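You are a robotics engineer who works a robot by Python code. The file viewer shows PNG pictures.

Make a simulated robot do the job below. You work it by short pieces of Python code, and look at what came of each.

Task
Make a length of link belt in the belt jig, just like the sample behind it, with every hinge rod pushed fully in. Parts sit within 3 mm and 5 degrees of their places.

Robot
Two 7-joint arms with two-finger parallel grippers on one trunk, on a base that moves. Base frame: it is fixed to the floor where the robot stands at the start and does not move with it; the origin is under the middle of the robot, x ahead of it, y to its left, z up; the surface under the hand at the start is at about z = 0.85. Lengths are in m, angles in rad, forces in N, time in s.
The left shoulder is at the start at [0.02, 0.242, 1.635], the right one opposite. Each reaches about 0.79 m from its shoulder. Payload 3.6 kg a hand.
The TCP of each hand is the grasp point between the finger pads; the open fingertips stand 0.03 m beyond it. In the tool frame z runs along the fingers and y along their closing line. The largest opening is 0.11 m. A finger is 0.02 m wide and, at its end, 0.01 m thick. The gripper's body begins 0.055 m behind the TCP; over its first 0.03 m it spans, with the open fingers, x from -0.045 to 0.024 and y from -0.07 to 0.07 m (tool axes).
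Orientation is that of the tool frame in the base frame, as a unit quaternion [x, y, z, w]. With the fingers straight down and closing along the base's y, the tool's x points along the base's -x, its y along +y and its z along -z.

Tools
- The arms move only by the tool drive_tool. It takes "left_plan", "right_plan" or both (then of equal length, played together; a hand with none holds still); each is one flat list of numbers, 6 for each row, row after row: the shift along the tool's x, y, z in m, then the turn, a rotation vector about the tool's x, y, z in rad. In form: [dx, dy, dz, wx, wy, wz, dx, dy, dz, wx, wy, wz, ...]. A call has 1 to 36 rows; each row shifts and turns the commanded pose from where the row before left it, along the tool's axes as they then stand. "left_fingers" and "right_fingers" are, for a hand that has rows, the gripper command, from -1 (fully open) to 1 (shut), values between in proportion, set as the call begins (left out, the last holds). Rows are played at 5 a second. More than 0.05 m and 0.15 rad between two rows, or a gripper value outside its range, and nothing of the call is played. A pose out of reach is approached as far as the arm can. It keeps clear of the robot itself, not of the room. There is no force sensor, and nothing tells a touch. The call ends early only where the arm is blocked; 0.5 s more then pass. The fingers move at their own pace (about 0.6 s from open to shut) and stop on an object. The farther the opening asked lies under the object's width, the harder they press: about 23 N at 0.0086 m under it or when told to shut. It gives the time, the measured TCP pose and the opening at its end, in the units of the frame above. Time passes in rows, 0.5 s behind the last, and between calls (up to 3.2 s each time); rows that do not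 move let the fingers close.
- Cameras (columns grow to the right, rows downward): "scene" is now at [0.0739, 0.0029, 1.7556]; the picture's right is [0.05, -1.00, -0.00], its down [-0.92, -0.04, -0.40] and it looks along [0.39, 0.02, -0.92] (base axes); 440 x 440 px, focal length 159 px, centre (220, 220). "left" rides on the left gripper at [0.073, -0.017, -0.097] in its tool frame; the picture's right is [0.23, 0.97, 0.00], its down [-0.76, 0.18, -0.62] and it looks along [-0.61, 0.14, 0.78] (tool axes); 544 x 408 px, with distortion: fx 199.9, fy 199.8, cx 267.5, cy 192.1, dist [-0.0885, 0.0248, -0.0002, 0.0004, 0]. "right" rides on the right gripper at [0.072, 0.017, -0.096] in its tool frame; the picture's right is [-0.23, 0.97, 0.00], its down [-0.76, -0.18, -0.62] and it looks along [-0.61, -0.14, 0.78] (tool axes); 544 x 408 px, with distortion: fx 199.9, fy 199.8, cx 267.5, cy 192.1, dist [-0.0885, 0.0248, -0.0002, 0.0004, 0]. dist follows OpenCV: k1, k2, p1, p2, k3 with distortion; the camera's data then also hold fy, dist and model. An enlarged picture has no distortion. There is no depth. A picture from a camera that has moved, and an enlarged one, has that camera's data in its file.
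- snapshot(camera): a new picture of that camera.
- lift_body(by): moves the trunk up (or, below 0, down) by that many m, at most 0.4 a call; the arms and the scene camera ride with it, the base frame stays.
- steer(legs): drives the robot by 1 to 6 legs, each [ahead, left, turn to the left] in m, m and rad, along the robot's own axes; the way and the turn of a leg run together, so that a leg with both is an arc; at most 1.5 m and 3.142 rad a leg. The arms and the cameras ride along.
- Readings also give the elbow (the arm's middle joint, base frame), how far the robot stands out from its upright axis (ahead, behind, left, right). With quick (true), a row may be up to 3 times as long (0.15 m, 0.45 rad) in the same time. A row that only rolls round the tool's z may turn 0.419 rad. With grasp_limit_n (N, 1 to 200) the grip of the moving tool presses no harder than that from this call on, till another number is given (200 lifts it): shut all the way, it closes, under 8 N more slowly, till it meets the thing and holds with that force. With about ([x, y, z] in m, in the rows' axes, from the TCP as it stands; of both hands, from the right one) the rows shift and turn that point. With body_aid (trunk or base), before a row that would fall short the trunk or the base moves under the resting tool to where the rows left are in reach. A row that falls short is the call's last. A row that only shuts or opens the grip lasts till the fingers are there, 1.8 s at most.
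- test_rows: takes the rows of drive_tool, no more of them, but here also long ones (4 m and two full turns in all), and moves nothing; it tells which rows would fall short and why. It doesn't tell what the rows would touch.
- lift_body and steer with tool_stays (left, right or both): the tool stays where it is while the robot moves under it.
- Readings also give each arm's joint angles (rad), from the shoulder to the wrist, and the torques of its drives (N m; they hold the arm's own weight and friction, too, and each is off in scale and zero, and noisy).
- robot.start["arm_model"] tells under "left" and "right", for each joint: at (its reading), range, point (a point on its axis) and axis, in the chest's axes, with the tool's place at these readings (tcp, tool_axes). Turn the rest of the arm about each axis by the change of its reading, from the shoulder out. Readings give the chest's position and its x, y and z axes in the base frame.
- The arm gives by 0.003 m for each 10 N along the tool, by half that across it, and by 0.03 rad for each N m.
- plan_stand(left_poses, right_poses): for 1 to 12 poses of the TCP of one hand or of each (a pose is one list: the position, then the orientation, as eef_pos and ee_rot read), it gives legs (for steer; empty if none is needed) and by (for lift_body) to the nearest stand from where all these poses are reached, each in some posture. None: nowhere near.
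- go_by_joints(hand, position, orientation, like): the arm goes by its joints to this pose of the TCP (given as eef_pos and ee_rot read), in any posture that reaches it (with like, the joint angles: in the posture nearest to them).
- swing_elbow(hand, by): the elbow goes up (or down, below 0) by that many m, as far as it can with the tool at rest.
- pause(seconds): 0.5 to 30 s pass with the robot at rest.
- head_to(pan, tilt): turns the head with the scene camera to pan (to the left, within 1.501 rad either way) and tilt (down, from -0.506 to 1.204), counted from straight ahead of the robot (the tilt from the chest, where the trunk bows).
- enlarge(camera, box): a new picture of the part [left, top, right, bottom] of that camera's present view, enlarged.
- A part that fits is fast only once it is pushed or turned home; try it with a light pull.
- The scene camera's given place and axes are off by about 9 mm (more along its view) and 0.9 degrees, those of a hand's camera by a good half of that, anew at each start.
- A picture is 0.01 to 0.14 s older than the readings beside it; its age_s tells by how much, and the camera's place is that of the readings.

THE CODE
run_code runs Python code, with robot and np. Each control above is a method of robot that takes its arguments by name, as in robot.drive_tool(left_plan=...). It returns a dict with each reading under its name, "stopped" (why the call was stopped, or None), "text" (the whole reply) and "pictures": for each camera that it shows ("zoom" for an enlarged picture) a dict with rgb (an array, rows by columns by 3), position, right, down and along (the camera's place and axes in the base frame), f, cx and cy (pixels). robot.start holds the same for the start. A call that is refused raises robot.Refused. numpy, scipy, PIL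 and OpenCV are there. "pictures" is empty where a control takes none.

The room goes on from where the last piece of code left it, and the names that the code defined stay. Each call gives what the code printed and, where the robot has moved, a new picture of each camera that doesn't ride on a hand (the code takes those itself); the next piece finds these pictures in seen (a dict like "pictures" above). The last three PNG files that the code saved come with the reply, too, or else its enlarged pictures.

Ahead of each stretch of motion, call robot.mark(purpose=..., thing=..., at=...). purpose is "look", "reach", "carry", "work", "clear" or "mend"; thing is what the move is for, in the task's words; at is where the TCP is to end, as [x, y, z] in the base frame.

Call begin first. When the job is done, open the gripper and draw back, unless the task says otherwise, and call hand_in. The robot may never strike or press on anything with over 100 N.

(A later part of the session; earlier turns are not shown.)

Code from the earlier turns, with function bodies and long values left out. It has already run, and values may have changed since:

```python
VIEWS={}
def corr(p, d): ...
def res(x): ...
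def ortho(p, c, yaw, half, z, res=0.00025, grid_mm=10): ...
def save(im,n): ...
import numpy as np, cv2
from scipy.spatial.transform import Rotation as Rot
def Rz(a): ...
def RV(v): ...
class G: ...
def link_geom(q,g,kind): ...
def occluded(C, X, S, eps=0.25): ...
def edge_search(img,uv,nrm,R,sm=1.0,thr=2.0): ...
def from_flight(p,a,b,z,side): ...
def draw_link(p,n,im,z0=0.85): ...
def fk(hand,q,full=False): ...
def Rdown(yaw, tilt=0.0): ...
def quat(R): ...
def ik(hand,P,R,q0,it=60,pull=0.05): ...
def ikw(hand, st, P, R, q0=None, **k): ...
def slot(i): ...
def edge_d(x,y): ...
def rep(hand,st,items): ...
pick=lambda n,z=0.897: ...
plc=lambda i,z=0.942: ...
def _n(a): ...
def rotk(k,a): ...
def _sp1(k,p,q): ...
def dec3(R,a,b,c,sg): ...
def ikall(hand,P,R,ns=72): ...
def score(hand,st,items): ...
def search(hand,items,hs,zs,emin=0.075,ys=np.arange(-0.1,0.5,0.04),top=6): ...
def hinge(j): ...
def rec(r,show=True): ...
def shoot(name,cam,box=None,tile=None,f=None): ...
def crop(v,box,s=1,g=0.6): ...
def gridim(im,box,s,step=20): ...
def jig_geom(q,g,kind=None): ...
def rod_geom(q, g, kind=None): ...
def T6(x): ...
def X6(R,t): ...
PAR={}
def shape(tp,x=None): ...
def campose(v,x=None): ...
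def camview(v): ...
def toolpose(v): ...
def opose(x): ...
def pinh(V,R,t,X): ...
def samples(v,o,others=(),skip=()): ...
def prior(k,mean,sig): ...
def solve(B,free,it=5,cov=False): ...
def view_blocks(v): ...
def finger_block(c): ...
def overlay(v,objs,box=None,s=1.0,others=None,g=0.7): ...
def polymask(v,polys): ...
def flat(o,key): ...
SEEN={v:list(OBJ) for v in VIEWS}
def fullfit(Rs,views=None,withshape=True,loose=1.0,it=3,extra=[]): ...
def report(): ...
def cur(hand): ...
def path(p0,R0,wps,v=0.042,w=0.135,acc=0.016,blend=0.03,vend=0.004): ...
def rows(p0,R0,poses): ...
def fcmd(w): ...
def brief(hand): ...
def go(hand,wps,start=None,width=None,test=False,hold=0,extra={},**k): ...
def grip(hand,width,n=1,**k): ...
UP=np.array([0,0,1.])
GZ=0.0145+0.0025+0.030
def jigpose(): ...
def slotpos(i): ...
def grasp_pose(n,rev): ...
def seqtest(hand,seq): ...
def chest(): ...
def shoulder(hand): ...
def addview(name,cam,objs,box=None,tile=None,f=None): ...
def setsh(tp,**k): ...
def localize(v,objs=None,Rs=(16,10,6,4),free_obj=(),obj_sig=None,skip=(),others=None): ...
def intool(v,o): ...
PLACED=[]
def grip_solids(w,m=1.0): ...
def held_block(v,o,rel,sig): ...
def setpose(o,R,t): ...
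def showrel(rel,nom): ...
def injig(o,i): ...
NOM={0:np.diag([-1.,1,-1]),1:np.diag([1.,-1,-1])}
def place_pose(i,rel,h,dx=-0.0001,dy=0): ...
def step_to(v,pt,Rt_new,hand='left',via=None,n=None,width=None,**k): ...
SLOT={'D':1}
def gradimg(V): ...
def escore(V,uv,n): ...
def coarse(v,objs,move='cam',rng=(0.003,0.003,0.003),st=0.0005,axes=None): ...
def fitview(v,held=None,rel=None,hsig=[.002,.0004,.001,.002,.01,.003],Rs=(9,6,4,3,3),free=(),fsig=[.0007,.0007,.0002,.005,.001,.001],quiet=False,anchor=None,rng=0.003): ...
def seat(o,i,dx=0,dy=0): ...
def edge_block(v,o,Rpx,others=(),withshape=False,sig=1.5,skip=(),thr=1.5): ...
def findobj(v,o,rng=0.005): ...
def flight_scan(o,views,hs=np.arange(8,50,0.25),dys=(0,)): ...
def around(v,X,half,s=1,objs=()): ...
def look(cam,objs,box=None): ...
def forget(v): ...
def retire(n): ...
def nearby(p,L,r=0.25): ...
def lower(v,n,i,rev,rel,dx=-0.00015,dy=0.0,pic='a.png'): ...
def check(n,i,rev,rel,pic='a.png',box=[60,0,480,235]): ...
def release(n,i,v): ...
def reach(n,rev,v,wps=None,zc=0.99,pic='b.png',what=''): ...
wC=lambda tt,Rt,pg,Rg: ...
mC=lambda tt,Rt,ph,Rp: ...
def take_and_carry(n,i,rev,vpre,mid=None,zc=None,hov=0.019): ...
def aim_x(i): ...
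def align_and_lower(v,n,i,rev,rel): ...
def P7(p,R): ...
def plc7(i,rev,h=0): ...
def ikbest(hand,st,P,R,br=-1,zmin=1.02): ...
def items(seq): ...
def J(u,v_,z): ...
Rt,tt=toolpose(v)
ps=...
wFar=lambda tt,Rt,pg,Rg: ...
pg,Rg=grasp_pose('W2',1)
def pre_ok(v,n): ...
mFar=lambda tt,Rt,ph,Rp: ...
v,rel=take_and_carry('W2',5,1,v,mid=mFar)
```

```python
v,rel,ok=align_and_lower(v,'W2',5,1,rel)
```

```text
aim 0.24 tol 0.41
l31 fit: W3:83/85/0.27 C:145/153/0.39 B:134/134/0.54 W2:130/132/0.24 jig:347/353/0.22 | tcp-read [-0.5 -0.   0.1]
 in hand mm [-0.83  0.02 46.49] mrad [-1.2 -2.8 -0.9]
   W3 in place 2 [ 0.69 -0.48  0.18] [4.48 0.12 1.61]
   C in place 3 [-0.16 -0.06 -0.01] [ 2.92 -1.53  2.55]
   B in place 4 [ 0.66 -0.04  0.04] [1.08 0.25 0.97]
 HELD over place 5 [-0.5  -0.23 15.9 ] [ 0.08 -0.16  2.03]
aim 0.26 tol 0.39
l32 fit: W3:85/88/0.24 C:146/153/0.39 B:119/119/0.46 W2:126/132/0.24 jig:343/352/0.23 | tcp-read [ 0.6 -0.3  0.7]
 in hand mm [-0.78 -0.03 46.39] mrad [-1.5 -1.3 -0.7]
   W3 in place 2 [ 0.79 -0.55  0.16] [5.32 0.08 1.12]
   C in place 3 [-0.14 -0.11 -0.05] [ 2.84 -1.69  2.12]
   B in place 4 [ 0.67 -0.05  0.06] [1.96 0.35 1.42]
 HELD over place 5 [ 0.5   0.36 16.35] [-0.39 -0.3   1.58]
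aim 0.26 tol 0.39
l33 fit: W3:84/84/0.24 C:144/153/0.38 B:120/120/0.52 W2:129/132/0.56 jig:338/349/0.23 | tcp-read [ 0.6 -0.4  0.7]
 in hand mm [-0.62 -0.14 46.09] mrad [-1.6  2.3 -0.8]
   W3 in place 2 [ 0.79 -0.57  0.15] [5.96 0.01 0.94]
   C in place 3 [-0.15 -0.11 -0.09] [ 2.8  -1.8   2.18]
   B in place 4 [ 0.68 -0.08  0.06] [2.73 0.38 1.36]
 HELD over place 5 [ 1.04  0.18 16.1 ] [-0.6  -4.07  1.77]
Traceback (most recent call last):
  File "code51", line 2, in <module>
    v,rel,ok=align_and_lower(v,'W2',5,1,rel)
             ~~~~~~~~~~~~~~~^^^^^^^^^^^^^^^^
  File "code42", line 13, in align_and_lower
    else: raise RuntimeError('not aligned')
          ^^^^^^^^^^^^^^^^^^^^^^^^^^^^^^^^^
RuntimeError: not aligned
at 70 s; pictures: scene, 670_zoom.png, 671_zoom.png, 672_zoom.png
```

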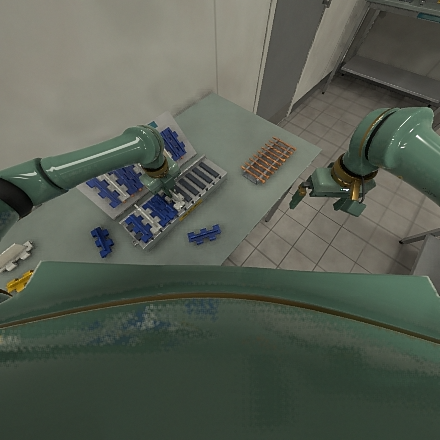

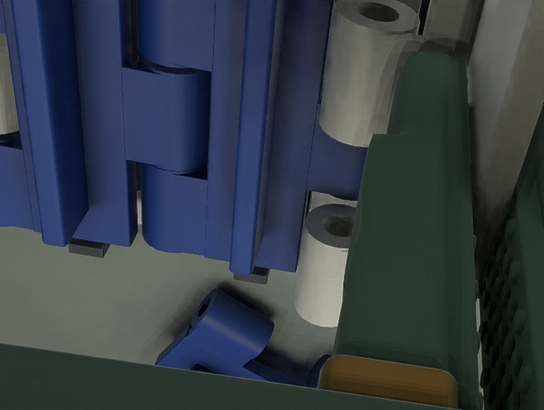

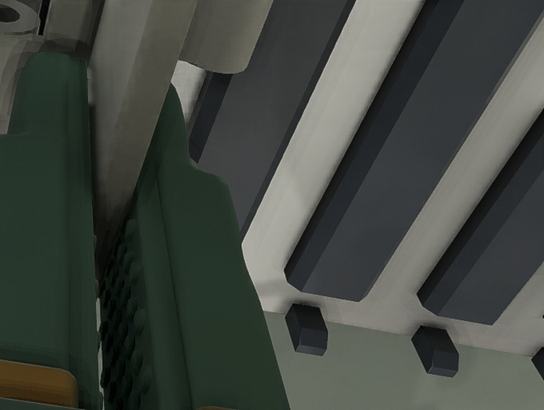

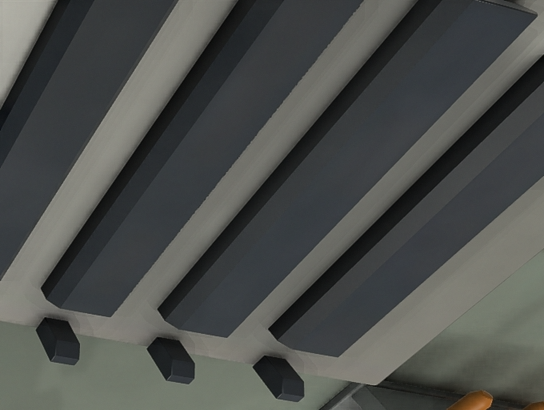

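```python
relW=(RV([-0.001,-0.002,-0.001])@NOM[1],np.array([-0.00082,0,0.04648]))
def pose_over(v,rel,i):
    Rt,tt=toolpose(v); Rj,tj=jigpose(); return Rj.T@(tt+Rt@rel[1]-slotpos(i))*1000, Rot.from_matrix(Rj.T@Rt@rel[0]).as_rotvec()*1000
for a in('l30','l31','l32','l33'): print(a,*pose_over(a,relW,5),VIEWS[a]['read']['left_joint angles'],VIEWS[a]['read']['time'])
Rt,tt=toolpose('l33'); setpose('W2',Rt@relW[0],tt+Rt@relW[1])
save(overlay('l33',SEEN['l33'],box=[650,200,1200,680],s=2.2),'a.png')
```

```text
l30 [ 1.3975 -0.7619 21.4436] [-12.2792   0.0853   2.0754] [1.023, 0.763, -1.276, 1.869, 1.712, -1.878, -0.625] 68.5
l31 [-0.4852 -0.2102 15.9147] [ 0.3144 -1.0033  2.1501] [1.019, 0.752, -1.285, 1.855, 1.707, -1.881, -0.621] 69.1
l32 [ 0.4583  0.336  16.2621] [0.0955 0.3799 1.921 ] [1.019, 0.754, -1.283, 1.855, 1.709, -1.881, -0.625] 69.4
l33 [ 0.8384  0.0343 15.711 ] [-0.0103  0.2598  1.9586] [1.019, 0.754, -1.283, 1.854, 1.709, -1.88, -0.627] 69.8
at 70 s; pictures: a.png
```

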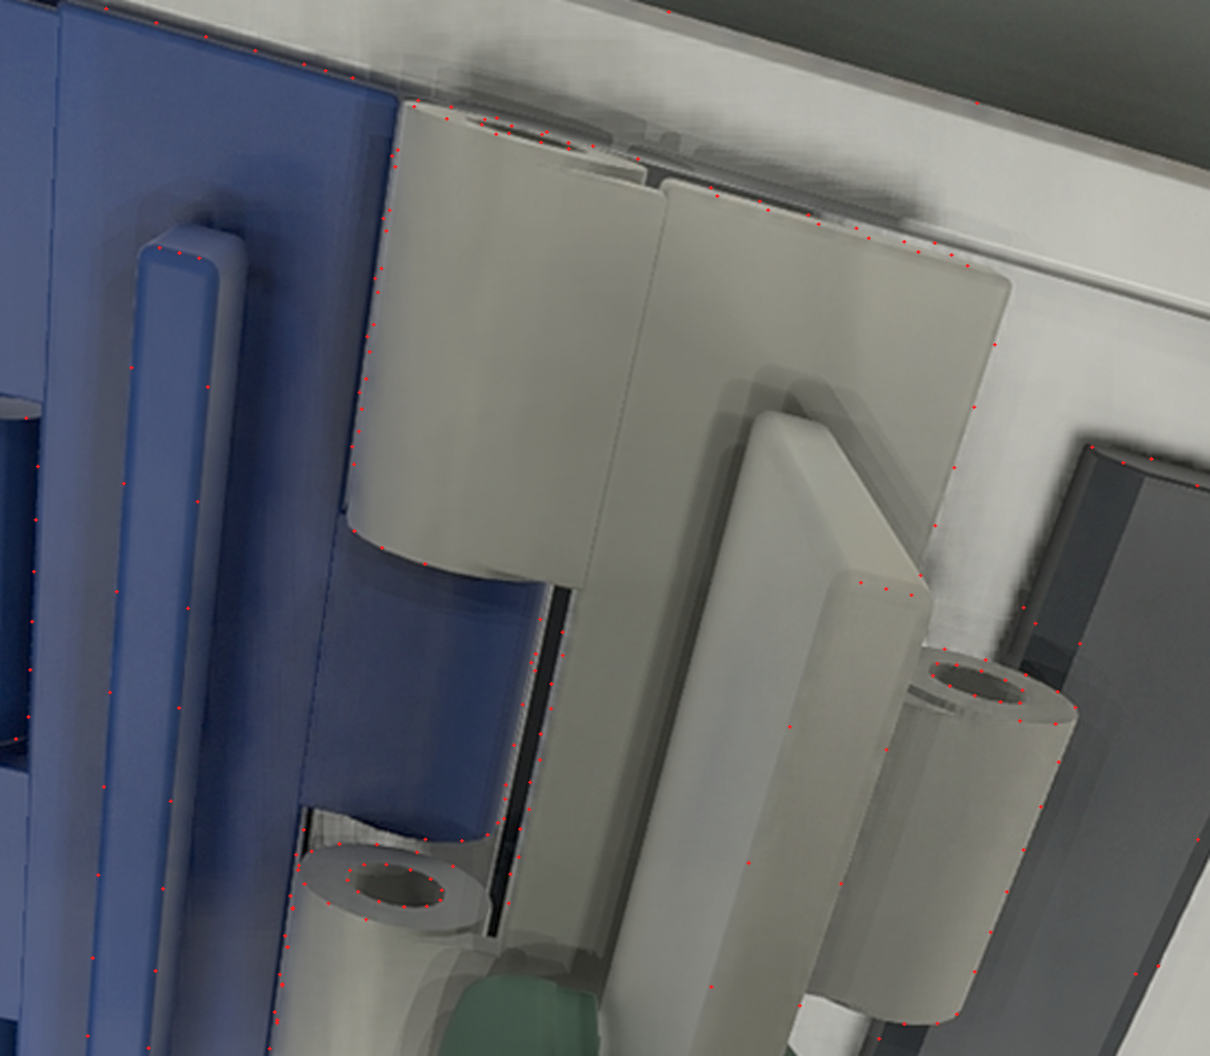

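```python
CMDP={}; CLOG=[]
def drive(hand,plan,**k):
    # integrate the commanded pose, to compare it with what the cameras measure
    if hand in CMDP:
        p,R=CMDP[hand]
        for r_ in np.array(plan).reshape(-1,6): p=p+R@r_[:3]; R=R@RV(r_[3:])
        CMDP[hand]=(p,R)
    return rec(robot.drive_tool(**{hand+'_plan':plan},**k),False)
s_=open('mot.py').read().replace("a={hand+'_plan':pl}","a={}").replace("r=rec(robot.drive_tool(**a,**extra),False)","r=drive(hand,pl,**a,**extra)")
open('mot.py','w').write(s_); exec(s_)
def cmderr(v):
    h=VIEWS[v]['cam']; Rt,tt=toolpose(v)
    if h not in CMDP: CMDP[h]=(tt.copy(),Rt.copy())
    p,R=CMDP[h]; Rj=Rz(PAR['o_jig'][3]); e=np.r_[Rj.T@(tt-p)*1000,Rj.T@Rot.from_matrix(Rt@R.T).as_rotvec()*1000]; CLOG.append((v,e)); print('  seen-commanded',e.round(2))
def check(n,i,rev,rel,pic='a.png',box=[60,0,480,235]):
    nb=[o for o in PLACED if abs(SLOT[o]-i)<=3]
    v=look('left',nb+[n,'jig'],box); rel2=fitview(v,n,rel,free=nb,fsig=[.0004,.0004,.0001,.004,.002,.001]); showrel(rel2,NOM[rev])
    slip=np.linalg.norm(rel2[1]-rel[1])>0.0009 or Rot.from_matrix(rel2[0]@rel[0].T).magnitude()>0.015
    if slip: print(' SLIPPED IN HAND'); rel=rel2
    Rt,tt=toolpose(v); setpose(n,Rt@rel[0],tt+Rt@rel[1])
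    print('   ',' '.join('%s %s'%(o,injig(o,SLOT[o])[0].round(2)) for o in nb))
    print(' HELD over place',i,*[a.round(2) for a in injig(n,i)]); cmderr(v)
    save(overlay(v,SEEN[v],box=[450,120,1450,980],s=1.0),'a.png')
    forget(v); return v,rel
def descend(v,n,i,rev,rel,ax):
    Rt,tt=toolpose(v); p2,Rp=place_pose(i,rel,0.0,ax/1000,0); h=tt[2]-p2[2]
    ps=[(p2+UP*h*f,Rt) for f in(0.97,0.75,0.4,0.08,0)]
    drive('left',rows(tt,Rt,ps)); brief('left')
    v,rel=check(n,i,rev,rel); x,w=injig(n,i)
    ok=x[2]<1.0 and abs(w[1])<12 and abs(w[0])<25; print('SEATED' if ok else 'NOT SEATED')
    return v,rel,ok
cmderr('l33')
v,rel,ok=descend('l33','W2',5,1,relW,0.2)
```

```text
seen-commanded [0. 0. 0. 0. 0. 0.]
t 70.9 left tcp [0.5311, 0.0784, 0.9423] w 0.0044 q [0.99, 0.74, -1.286, 1.826, 1.663, -1.85, -0.651] elbow [0.6484, 0.3443, 1.158] chest [0.1635, 0.322, 1.3036]
l34 fit: W3:56/56/0.60 C:145/148/0.56 B:132/133/0.49 W2:100/100/0.51 jig:268/271/0.20 | tcp-read [ 1.2  0.7 -0.7]
 in hand mm [-0.82 -0.05 46.5 ] mrad [-1.1  2.1 -0.9]
    W3 [ 0.83 -0.69  0.15] C [-0.15 -0.07 -0.12] B [ 0.51 -0.12  0.09]
 HELD over place 5 [-0.1  -0.86  1.13] [ 0.31 -0.31  2.59]
  seen-commanded [-0.32 -0.88  1.12  0.32 -0.57  0.63]
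NOT SEATED
at 71 s; pictures: scene, a.png
```

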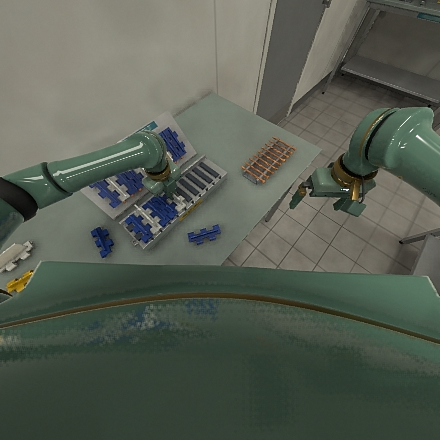

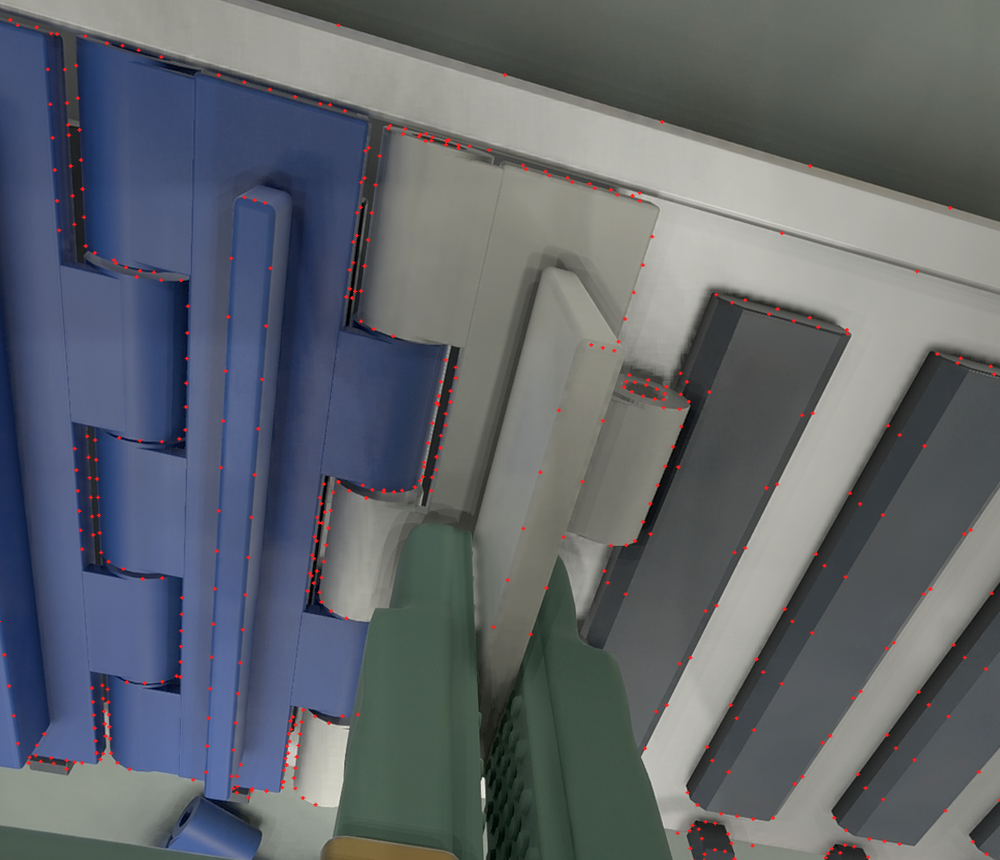

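```python
def settle(v,n,i,rev,rel):
    Rt,tt=toolpose(v); x,w=injig(n,i); d=Rz(PAR['o_jig'][3])@np.array([0,-x[1]*0.8,-x[2]])/1000
    drive('left',rows(tt,Rt,[(tt+d,Rt)])); return check(n,i,rev,rel)
v,rel=settle(v,'W2',5,1,rel)
assert injig('W2',5)[0][2]<1.0
v=release('W2',5,v)
```

```text
l35 fit: W3:56/56/0.61 C:144/146/0.49 B:134/134/0.57 W2:94/95/0.61 jig:254/257/0.20 | tcp-read [ 0.8  0.9 -0.1]
 in hand mm [-0.61 -0.25 46.13] mrad [-1.   4.8 -0.3]
    W3 [ 0.98 -0.75  0.16] C [-0.15 -0.09 -0.16] B [ 0.55 -0.14  0.11]
 HELD over place 5 [ 0.05 -0.08  0.08] [-0.99 -1.44  2.24]
  seen-commanded [-0.22 -0.73  1.21 -0.97 -1.7   0.28]
t 71.8 left tcp [0.5311, 0.0804, 0.941] w 0.0246 q [0.986, 0.74, -1.286, 1.824, 1.662, -1.847, -0.66] elbow [0.6462, 0.3425, 1.158] chest [0.1633, 0.3223, 1.3036]
l36 fit: W3:57/57/0.56 C:144/145/0.58 B:107/109/0.59 W2:87/90/0.59 jig:213/215/0.20 | tcp-read [ 1.5 -0.1 -1.3]
   W3 in place 2 [ 0.99 -0.76  0.21] [ 5.71  0.22 -0.19]
   C in place 3 [-0.16 -0.06 -0.15] [-3.46 -1.92  3.04]
   B in place 4 [ 0.54 -0.15  0.18] [ 5.06 -0.02 -1.53]
   W2 in place 5 [ 0.05 -0.43  0.01] [-0.64 -0.2   0.56]
at 72 s; pictures: scene, a.png
```

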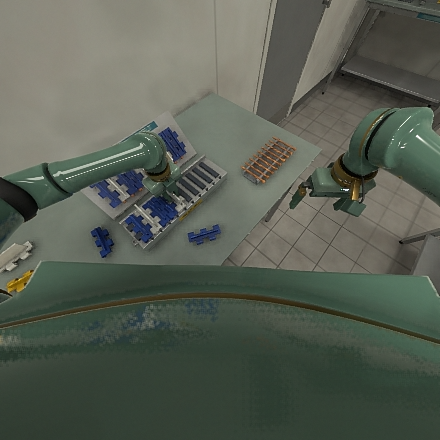

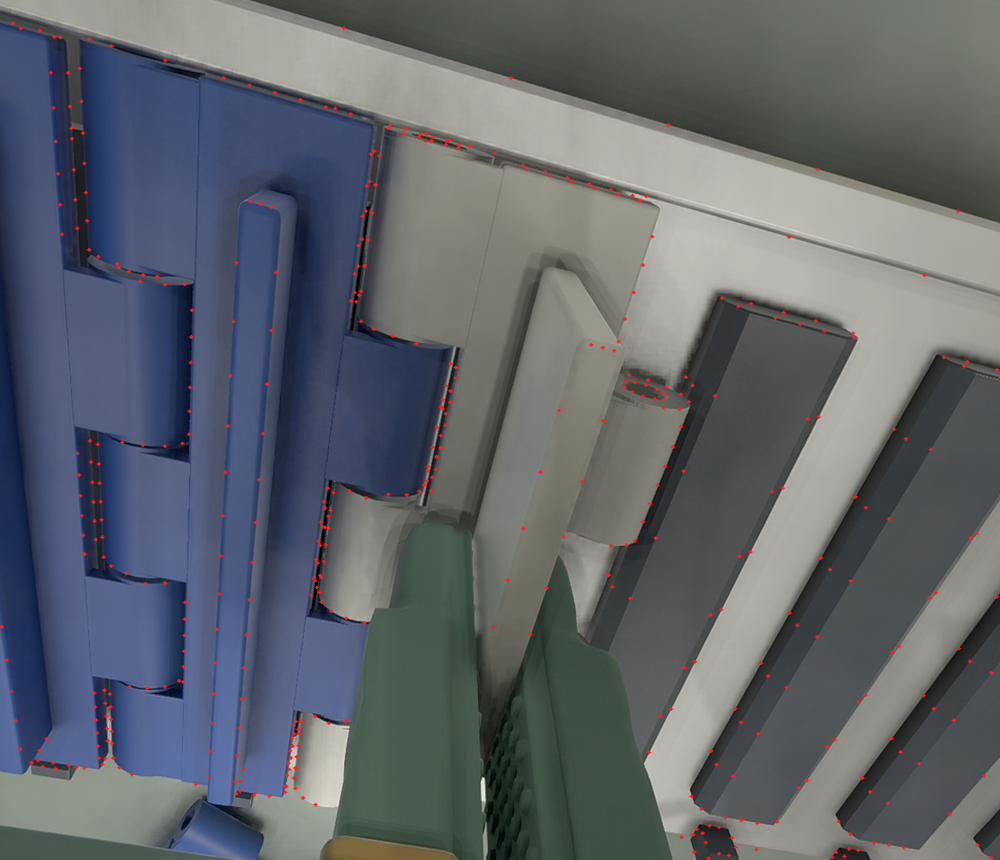

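```python
def align_and_lower(v,n,i,rev,rel):
    for k in range(3):
        ax,tol=aim_x(i); x,w=injig(n,i); print('aim',round(ax,2),'tol',round(tol,2))
        if abs(x[0]-ax)<0.9 and abs(x[1])<1.3 and abs(w[2])<8 and abs(w[0])<10 and x[2]<(19 if k else 21): break
        Rt,tt=toolpose(v); p1,Rp=place_pose(i,rel,0.0165,ax/1000,0)
        drive('left',rows(tt,Rt,[(p1,Rp),(p1,Rp)]))
        v,rel=check(n,i,rev,rel)
    else: raise RuntimeError('not aligned')
    return descend(v,n,i,rev,rel,ax)
def grip(hand,width,n=1,**k):
    r=drive(hand,[0.]*6*n,**{hand+'_fingers':fcmd(width)},**k); brief(hand); return r
wF=lambda tt,Rt,pg,Rg:[(tt+UP*0.03,Rt),(np.r_[tt[:2],0.995],None),(J(0.04,0.2,0.995),None),(np.r_[pg[:2],0.96],Rg),(pg,Rg,0.02)]
v=reach('F',1,v,wF,what=' (sixth of the belt)'); cmderr(v); pre_ok(v,'F')
mF=lambda tt,Rt,ph,Rp:[(tt+UP*0.03,Rt),(np.r_[tt[:2],0.97],None),(J(0.04,0.24,1.012),None),(np.r_[ph[:2],1.012],Rp),(ph,Rp,0.015)]
v,rel=take_and_carry('F',6,1,v,mid=mF)
```

```text
14 rows; off mm [-2.   0.5  0.4] mrad [0.4 2.  6.6]
t 75.2 left tcp [0.6679, 0.3433, 0.8959] w 0.0241 q [0.625, 1.557, -1.349, 2.023, 1.424, -1.038, -1.548] elbow [0.6627, 0.5605, 1.2762] chest [0.1635, 0.3223, 1.3036]
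l37 fit: E:26/26/0.23 F:156/156/0.31 jig:24/31/1.76 | tcp-read [ 0.6  0.6 -0. ]
 in hand mm [ 0.21  0.34 47.35] mrad [-0.1  2.3  7. ]
  seen-commanded [-0.33  0.17  1.59  3.17  1.23  0.19]
t 75.7 left tcp [0.6682, 0.3431, 0.8955] w 0.004 q [0.625, 1.555, -1.349, 2.021, 1.424, -1.037, -1.557] elbow [0.6627, 0.5605, 1.2762] chest [0.1636, 0.3222, 1.3036]
l38 fit: F:155/156/0.25 | tcp-read [ 1.2  0.8 -0.4]
 in hand mm [-0.16 -0.01 47.07] mrad [-0.2  1.6 -0.7]
17 rows; off mm [ 0.5 -1.8 -0.7] mrad [-0.5 -1.5  3.2]
t 79.6 left tcp [0.5259, 0.0407, 0.9593] w 0.004 q [1.054, 0.637, -1.262, 1.716, 1.731, -1.92, -0.641] elbow [0.6382, 0.3086, 1.1603] chest [0.1618, 0.3221, 1.3018]
l39 fit: C:135/149/0.43 B:135/139/0.55 W2:118/123/0.34 F:133/134/0.18 jig:337/368/0.27 | tcp-read [1.  0.1 0.6]
 in hand mm [-0.26  0.02 47.15] mrad [-0.3 -0.6 -0.8]
    C [-0.12  0.02 -0.11] B [ 0.49 -0.15  0.17] W2 [ 0.03 -0.45  0.  ]
 HELD over place 6 [ 1.68 -1.47 18.89] [-0.4   0.14  2.86]
  seen-commanded [ 0.23 -0.7  -0.11  2.46  0.04 -3.76]
at 80 s; pictures: scene, b.png, a.png
```

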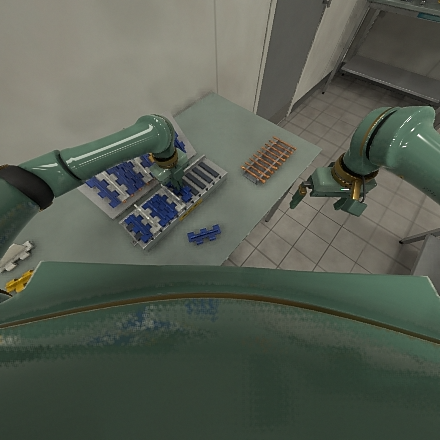

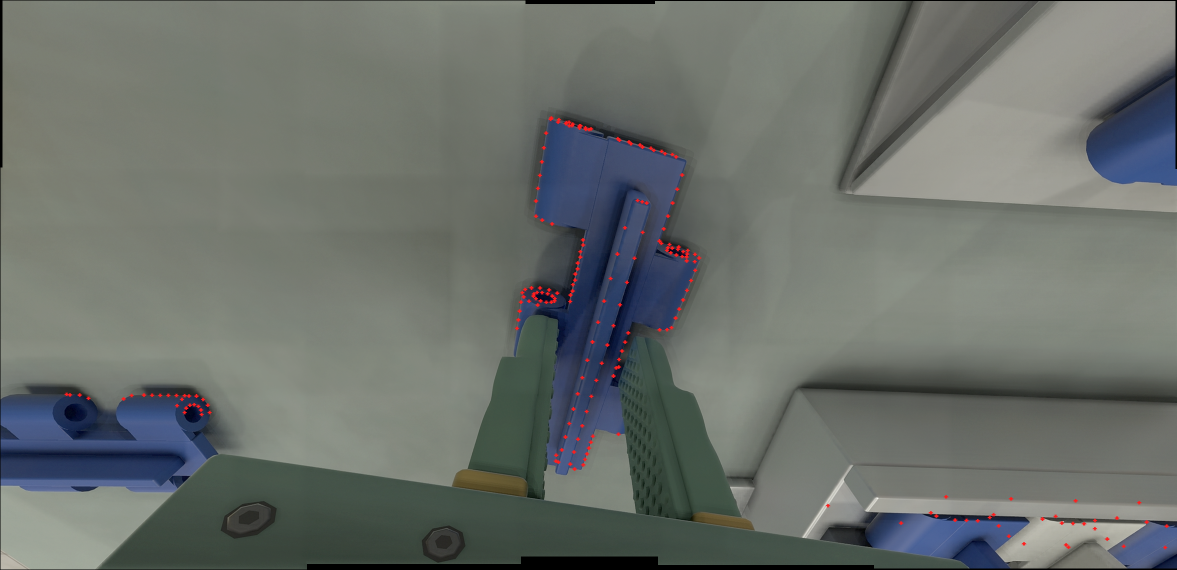

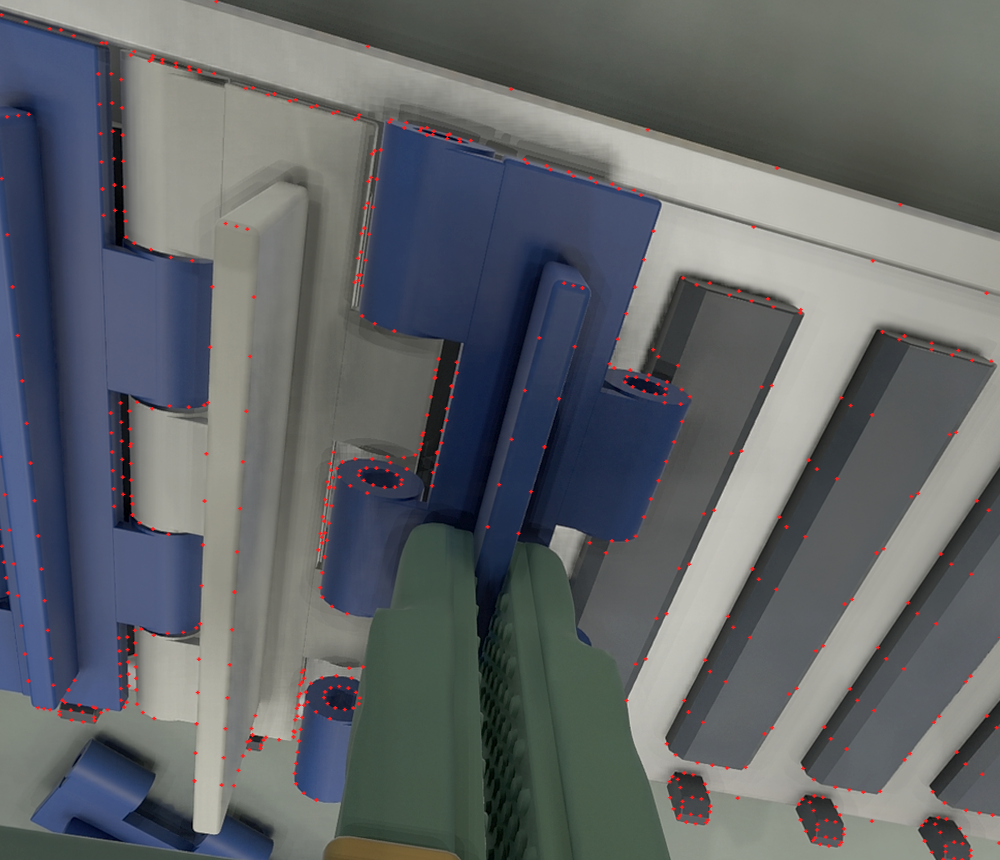

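```python
v,rel,ok=align_and_lower(v,'F',6,1,rel)
```

```text
aim -0.06 tol 0.71
l40 fit: C:135/148/0.38 B:137/140/0.53 W2:100/103/0.43 F:132/134/0.22 jig:329/361/0.23 | tcp-read [0.9 0.2 0.7]
 in hand mm [-0.25  0.02 47.13] mrad [-0.3 -0.3 -0.9]
    C [-0.16  0.04 -0.08] B [ 0.44 -0.14  0.17] W2 [ 0.01 -0.44 -0.01]
 HELD over place 6 [-0.35  0.39 16.78] [0.27 0.3  3.08]
  seen-commanded [-0.04 -0.32  0.17  2.84  0.28 -0.68]
aim -0.07 tol 0.72
t 81.6 left tcp [0.5254, 0.042, 0.9409] w 0.004 q [1.016, 0.627, -1.264, 1.691, 1.677, -1.88, -0.674] elbow [0.6339, 0.3115, 1.15] chest [0.1618, 0.3221, 1.3018]
l41 fit: C:106/118/0.27 B:126/134/0.61 W2:115/118/0.42 F:96/96/0.34 jig:266/279/0.23 | tcp-read [0.3 0.5 0.3]
 in hand mm [-0.24  0.1  46.96] mrad [-0.5 -2.2 -0.4]
    C [-0.13  0.02 -0.07] B [ 0.27 -0.06  0.11] W2 [ 0.02 -0.3  -0.03]
 HELD over place 6 [0.16 0.06 0.17] [-0.03  1.15  3.02]
  seen-commanded [ 0.24 -0.22  0.35  2.54  1.14 -0.74]
SEATED
at 82 s; pictures: scene, a.png
```

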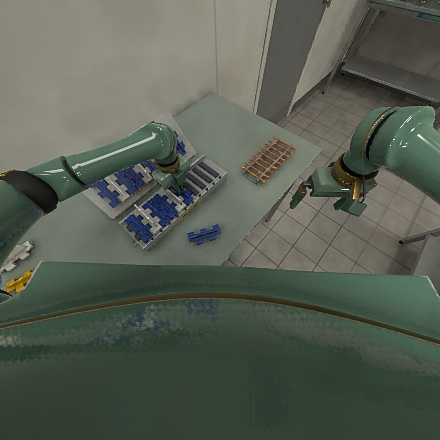

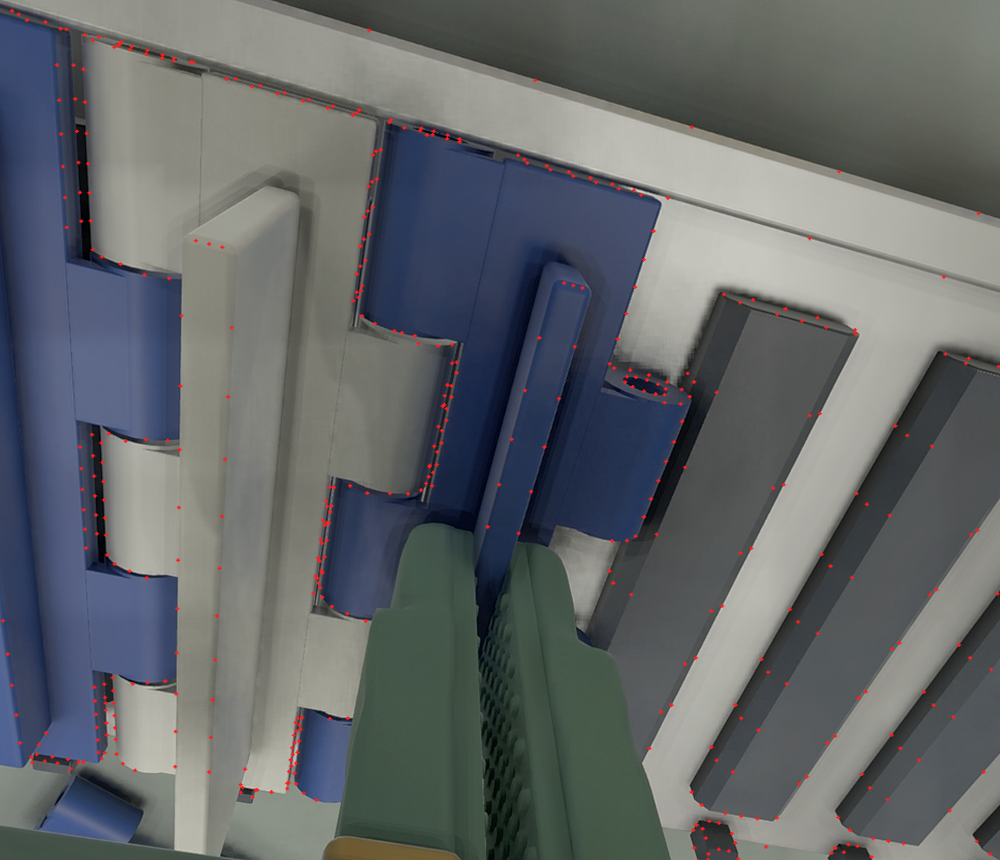

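```python
def reanchor(hand,n=8):
    e=np.mean([c[1] for c in CLOG if c[0][0]==hand[0]][-n:],0)/1000; Rj=Rz(PAR['o_jig'][3]); p,R=CMDP[hand]
    CMDP[hand]=(p+Rj@e[:3],RV(Rj@e[3:])@R)
    for k,c in enumerate(CLOG):
        if c[0][0]==hand[0]: CLOG[k]=(c[0],c[1]-e*1000)
_go=go
def go(hand,wps,start=None,chain=True,**k):
    # long moves start from the commanded pose, which is known better than one reading
    if chain and hand in CMDP:
        p,R=CMDP[hand]
        if start is not None and len(wps)>1 and np.linalg.norm(wps[0][0][:2]-start[0][:2])<1e-6 and wps[0][1] is not None:
            wps=[(np.r_[p[:2],wps[0][0][2]],R)+tuple(wps[0][2:])]+list(wps[1:])
        start=(p,R)
    return _go(hand,wps,start=start,**k)
reanchor('left')
v=release('F',6,v)
v=reach('Y',0,v,wFar,what=' (seventh of the belt)'); cmderr(v); pre_ok(v,'Y')
v,rel=take_and_carry('Y',7,0,v,mid=mFar)
```

```text
t 82.3 left tcp [0.5251, 0.042, 0.9411] w 0.0242 q [1.016, 0.627, -1.264, 1.691, 1.679, -1.88, -0.672] elbow [0.6339, 0.3115, 1.15] chest [0.1618, 0.3221, 1.3018]
l42 fit: C:107/117/0.25 B:132/134/0.72 W2:89/92/0.34 F:114/114/0.48 jig:233/248/0.21 | tcp-read [0.4 0.5 0.3]
   C in place 3 [-0.11  0.01 -0.04] [-4.92 -2.39  3.42]
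   B in place 4 [0.25 0.05 0.05] [ 3.72 -0.6  -5.69]
   W2 in place 5 [ 0.03 -0.29 -0.02] [ 0.95 -1.32  0.19]
   F in place 6 [-0.29  0.14  0.  ] [-0.7   0.01  2.08]
21 rows; off mm [ 1.2 -0.3  1.5] mrad [ 2.2 -3.3 -1.6]
t 86.9 left tcp [0.781, 0.5675, 0.8972] w 0.0242 q [0.913, 1.826, -1.929, 1.531, 2.124, -0.63, -1.306] elbow [0.6298, 0.62, 1.3298] chest [0.1618, 0.3225, 1.3021]
l43 fit: E:127/130/0.38 Y:170/171/0.29 W1:196/199/0.37 | tcp-read [-0.3  0.9 -0.4]
 in hand mm [-0.7  -1.07 48.05] mrad [ 2.3 -3.4 -0.8]
  seen-commanded [ 0.73  0.74  1.11  2.91 -2.95 -1.59]
t 87.5 left tcp [0.7805, 0.568, 0.8968] w 0.004 q [0.911, 1.826, -1.925, 1.531, 2.122, -0.632, -1.304] elbow [0.6249, 0.6197, 1.3271] chest [0.1619, 0.3225, 1.3021]
l44 fit: E:49/51/0.30 W1:116/118/0.26 Y:152/155/0.30 | tcp-read [0.5 0.3 0.6]
 in hand mm [-0.51  0.01 48.29] mrad [ 0.3  0.2 -0.8]
23 rows; off mm [-1.2 -0.6  0.7] mrad [ 1.4 -3.9 -6.6]
t 92.6 left tcp [0.5168, 0.0045, 0.9619] w 0.004 q [1.021, 0.496, -1.159, 1.574, 1.71, -2.028, 2.489] elbow [0.6085, 0.2803, 1.1422] chest [0.1638, 0.3198, 1.2996]
l45 fit: B:109/112/0.49 W2:138/139/0.41 F:103/103/0.81 Y:153/155/0.42 jig:353/407/0.34 | tcp-read [ 0.1 -0.1 -1.3]
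 in hand mm [-0.38 -0.04 48.22] mrad [ 0.2  2.5 -0.4]
    B [0.06 0.01 0.04] W2 [ 0.16 -0.36 -0.02] F [-0.39  0.04  0.  ]
 HELD over place 7 [-0.9  -0.83 18.32] [ 1.89 -3.79 -5.02]
  seen-commanded [-0.99 -0.92 -0.68  2.   -3.86 -5.01]
at 93 s; pictures: scene, b.png, a.png
```

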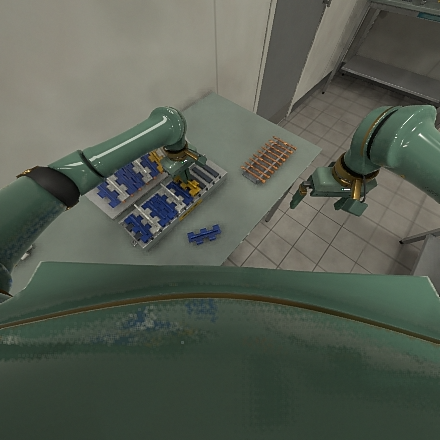

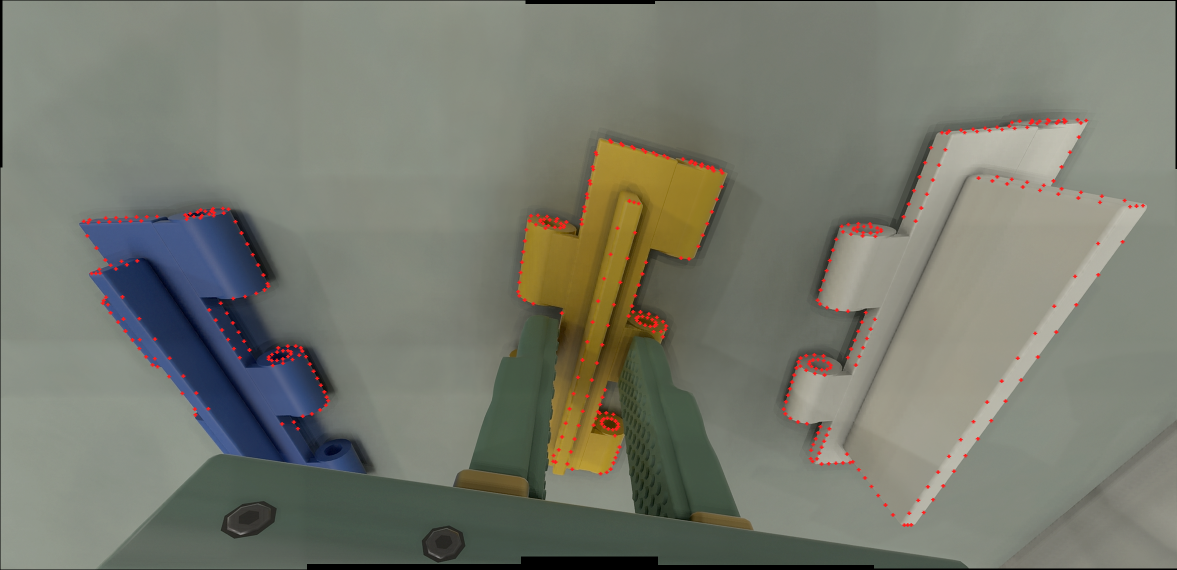

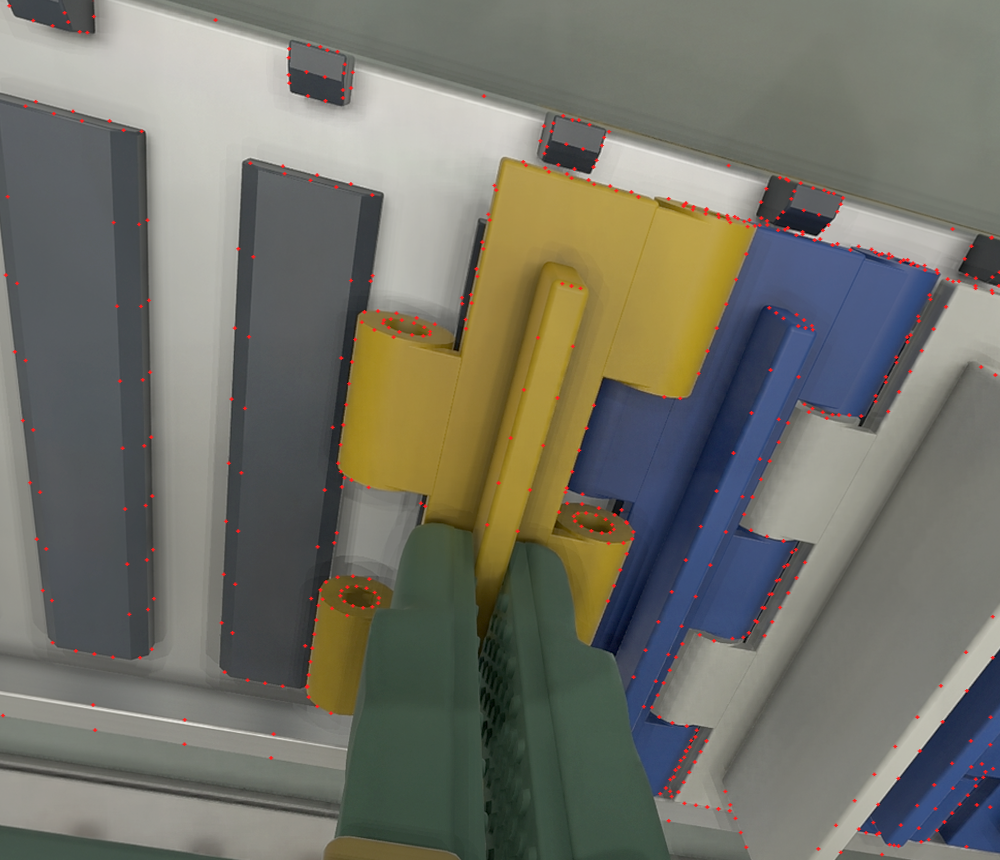

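```python
v,rel,ok=align_and_lower(v,'Y',7,0,rel)
```

```text
aim -0.24 tol 0.66
t 93.7 left tcp [0.5184, 0.0051, 0.9434] w 0.004 q [0.988, 0.489, -1.157, 1.545, 1.656, -1.984, 2.443] elbow [0.6053, 0.2801, 1.1372] chest [0.1638, 0.3198, 1.2996]
l46 fit: B:87/88/0.53 W2:128/129/0.52 F:123/124/0.76 Y:137/137/0.37 jig:327/355/0.34 | tcp-read [-0.4  0.1 -0.5]
 in hand mm [-0.48  0.02 48.46] mrad [-0.4  2.3 -0.9]
    B [0.1  0.11 0.05] W2 [ 0.14 -0.35  0.02] F [-0.42  0.09  0.01]
 HELD over place 7 [0.01 0.14 0.63] [ 2.04 -3.48 -5.33]
  seen-commanded [-0.83 -0.85 -0.05  2.15 -3.55 -5.33]
SEATED
at 94 s; pictures: scene, a.png
```

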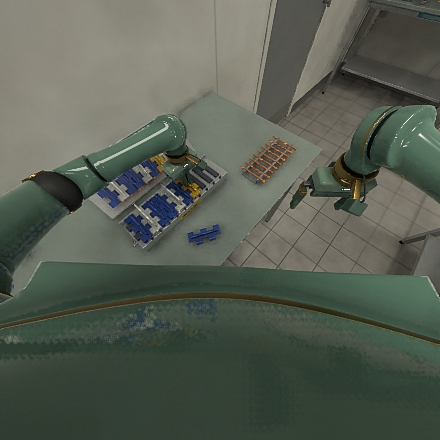

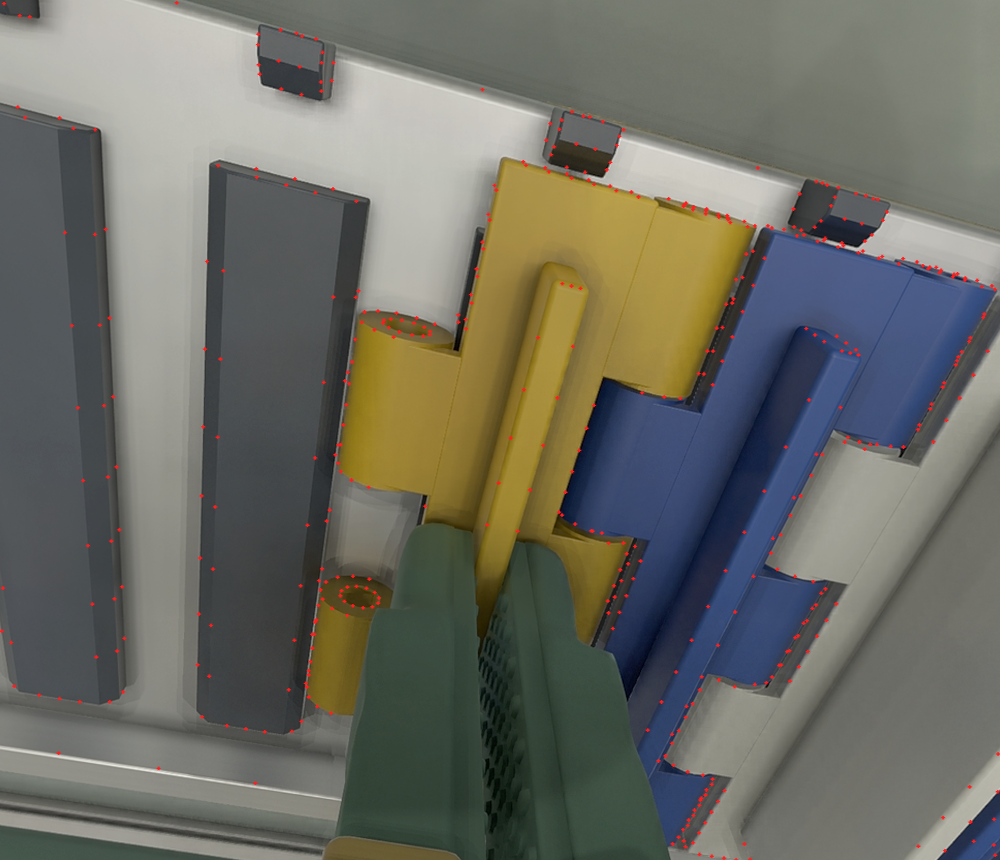

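```python
v=release('Y',7,v)
v=reach('W1',0,v,wFar,what=' (eighth of the belt)'); cmderr(v); pre_ok(v,'W1')
v,rel=take_and_carry('W1',8,0,v,mid=mFar)
```

```text
t 94.5 left tcp [0.5187, 0.0048, 0.9429] w 0.0241 q [0.988, 0.487, -1.155, 1.539, 1.656, -1.983, 2.44] elbow [0.6064, 0.2808, 1.1341] chest [0.1638, 0.3198, 1.2996]
l47 fit: B:85/87/0.49 W2:106/108/0.51 F:104/105/0.87 Y:139/140/0.40 jig:315/340/0.33 | tcp-read [-0.5 -0.  -0.6]
   B in place 4 [0.12 0.15 0.04] [ 2.68 -1.73 -3.49]
   W2 in place 5 [ 0.17 -0.43  0.1 ] [ 1.49 -3.02  0.06]
   F in place 6 [-0.39  0.    0.11] [-1.62 -1.14 -1.97]
   Y in place 7 [0.07 0.02 0.06] [ 0.16  0.52 -5.45]
23 rows; off mm [ 2.2 -1.5  3.1] mrad [ 1.3 -1.5 -4.2]
t 99.6 left tcp [0.8881, 0.5516, 0.8988] w 0.0241 q [0.642, 1.557, -1.557, 0.951, 2.522, -0.951, -1.264] elbow [0.6608, 0.5618, 1.2705] chest [0.1639, 0.3201, 1.2994]
l48 fit: W1:145/146/0.36 | tcp-read [-0.4  0.7 -1.1]
 in hand mm [ 0.06 -0.69 48.91] mrad [ 2.8 -4.1 -5. ]
  seen-commanded [ 1.96 -0.44  1.99  4.14 -2.48 -3.68]
t 100.1 left tcp [0.886, 0.5518, 0.8978] w 0.0044 q [0.641, 1.553, -1.557, 0.948, 2.524, -0.951, -1.265] elbow [0.6615, 0.5637, 1.2714] chest [0.164, 0.3201, 1.2994]
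l49 fit: W1:145/147/0.35 | tcp-read [ 0.6  0.9 -0.6]
 in hand mm [-0.2  -0.03 47.92] mrad [ 0.4 -0.6 -2.5]
26 rows; off mm [-1.9  0.2  0.3] mrad [ 7.1 -5.3 -4.9]
t 105.7 left tcp [0.5098, -0.0322, 0.9612] w 0.0044 q [1.011, 0.351, -1.063, 1.393, 1.658, -2.093, 2.431] elbow [0.5807, 0.2488, 1.1329] chest [0.1623, 0.3208, 1.3004]
l50 fit: W2:116/117/0.41 F:144/145/0.67 Y:104/105/0.29 W1:147/147/0.54 jig:289/314/0.36 | tcp-read [ 1.2 -0.4 -1.2]
 in hand mm [-0.08  0.   47.95] mrad [ 0.6 -2.  -0.4]
    W2 [ 0.11 -0.51  0.08] F [-0.42 -0.05  0.09] Y [0.05 0.05 0.06]
 HELD over place 8 [-0.68 -0.1  18.15] [ 4.58 -3.48 -5.25]
  seen-commanded [-0.76 -0.32 -0.85  4.69 -3.54 -5.26]
at 106 s; pictures: scene, b.png, a.png
```

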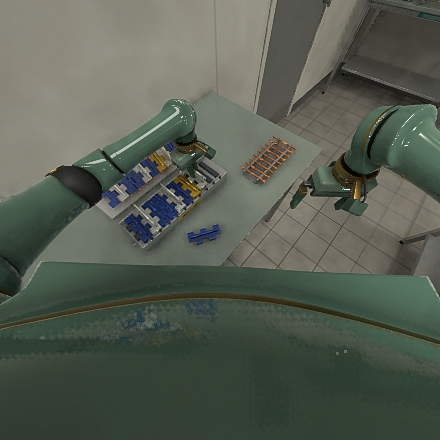

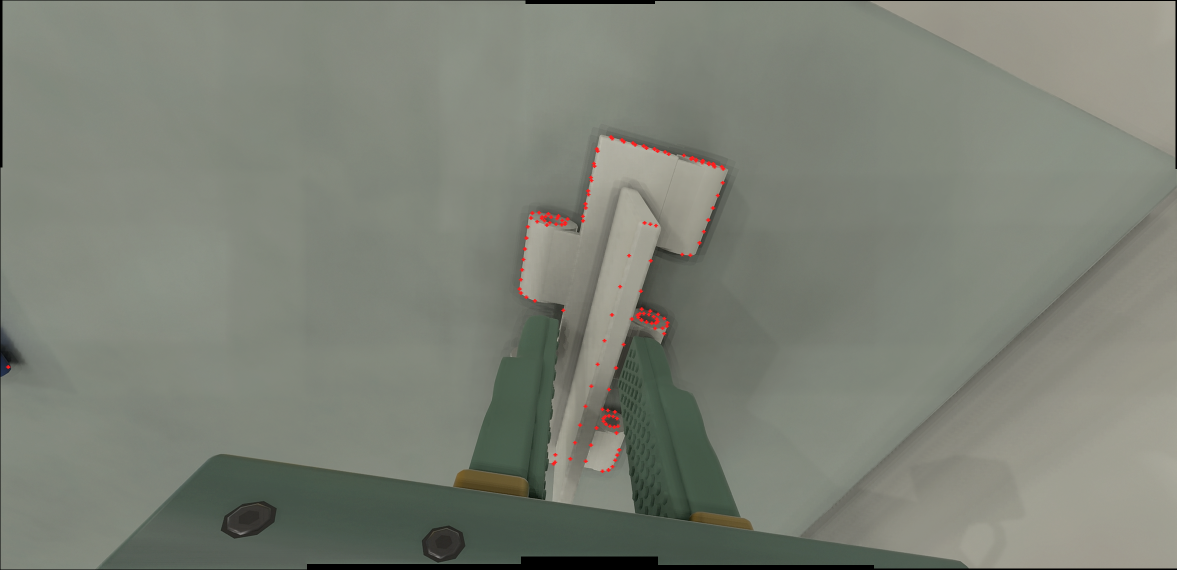

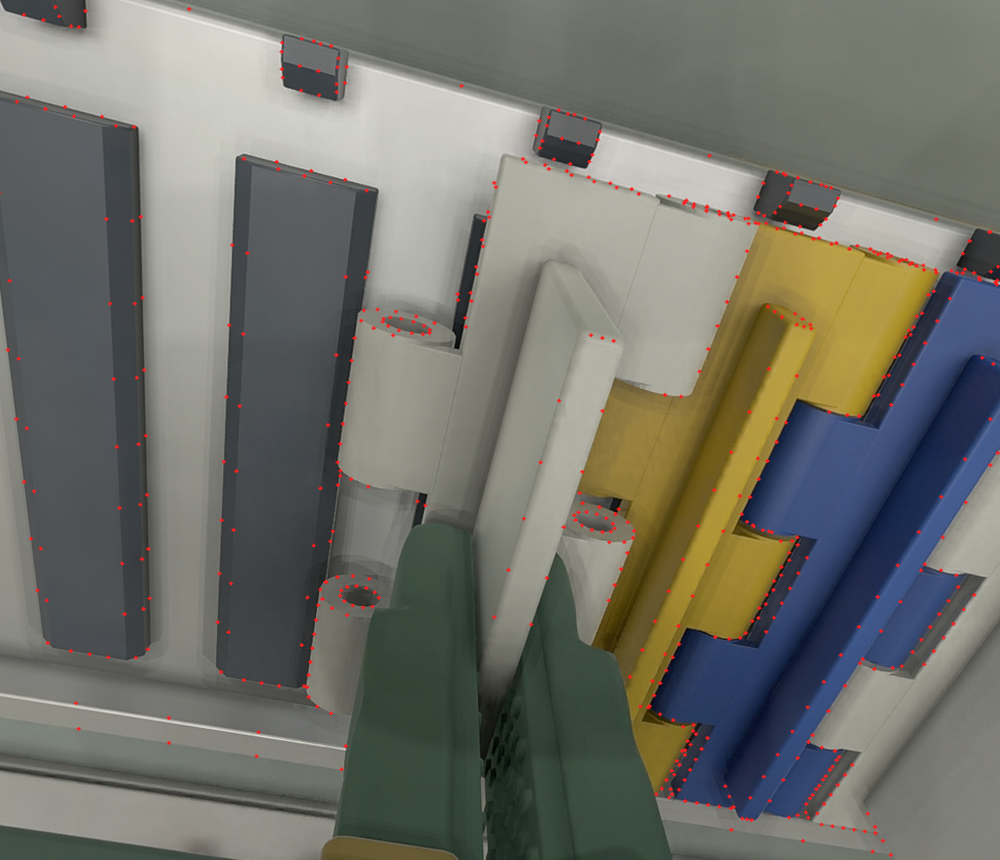

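```python
def descend(v,n,i,rev,rel,ax):
    Rt,tt=toolpose(v); p2,Rp=place_pose(i,rel,-0.0002,ax/1000,0); h=tt[2]-p2[2]
    Rn=RV(0.7*Rot.from_matrix(Rp@Rt.T).as_rotvec())@Rt; p2=p2+Rp@rel[1]-Rn@rel[1]
    ps=[(p2+UP*h*f,Rn) for f in(0.97,0.75,0.4,0.08,0)]
    drive('left',rows(tt,Rt,ps)); brief('left')
    v,rel=check(n,i,rev,rel); x,w=injig(n,i)
    ok=x[2]<1.0 and abs(w[1])<12 and abs(w[0])<25; print('SEATED' if ok else 'NOT SEATED')
    return v,rel,ok
v,rel,ok=align_and_lower(v,'W1',8,0,rel)
```

```text
aim -0.05 tol 0.7
t 107.0 left tcp [0.5124, -0.0322, 0.9424] w 0.0044 q [0.981, 0.344, -1.058, 1.36, 1.6, -2.035, 2.381] elbow [0.5758, 0.2493, 1.1252] chest [0.1623, 0.321, 1.3004]
l51 fit: W2:67/67/0.73 F:140/141/0.64 Y:127/130/0.43 W1:129/129/0.64 jig:256/266/0.39 | tcp-read [-0.5 -0.5 -0.1]
 in hand mm [-0.06  0.   47.76] mrad [ 0.1 -3.8 -0.3]
    W2 [ 0.23 -0.5   0.09] F [-0.39 -0.    0.08] Y [0.08 0.05 0.07]
 HELD over place 8 [-0.04 -0.23  0.38] [-0.11  2.26  3.24]
  seen-commanded [-0.52 -0.4  -0.26  3.29 -0.28 -0.44]
SEATED
at 107 s; pictures: scene, a.png
```

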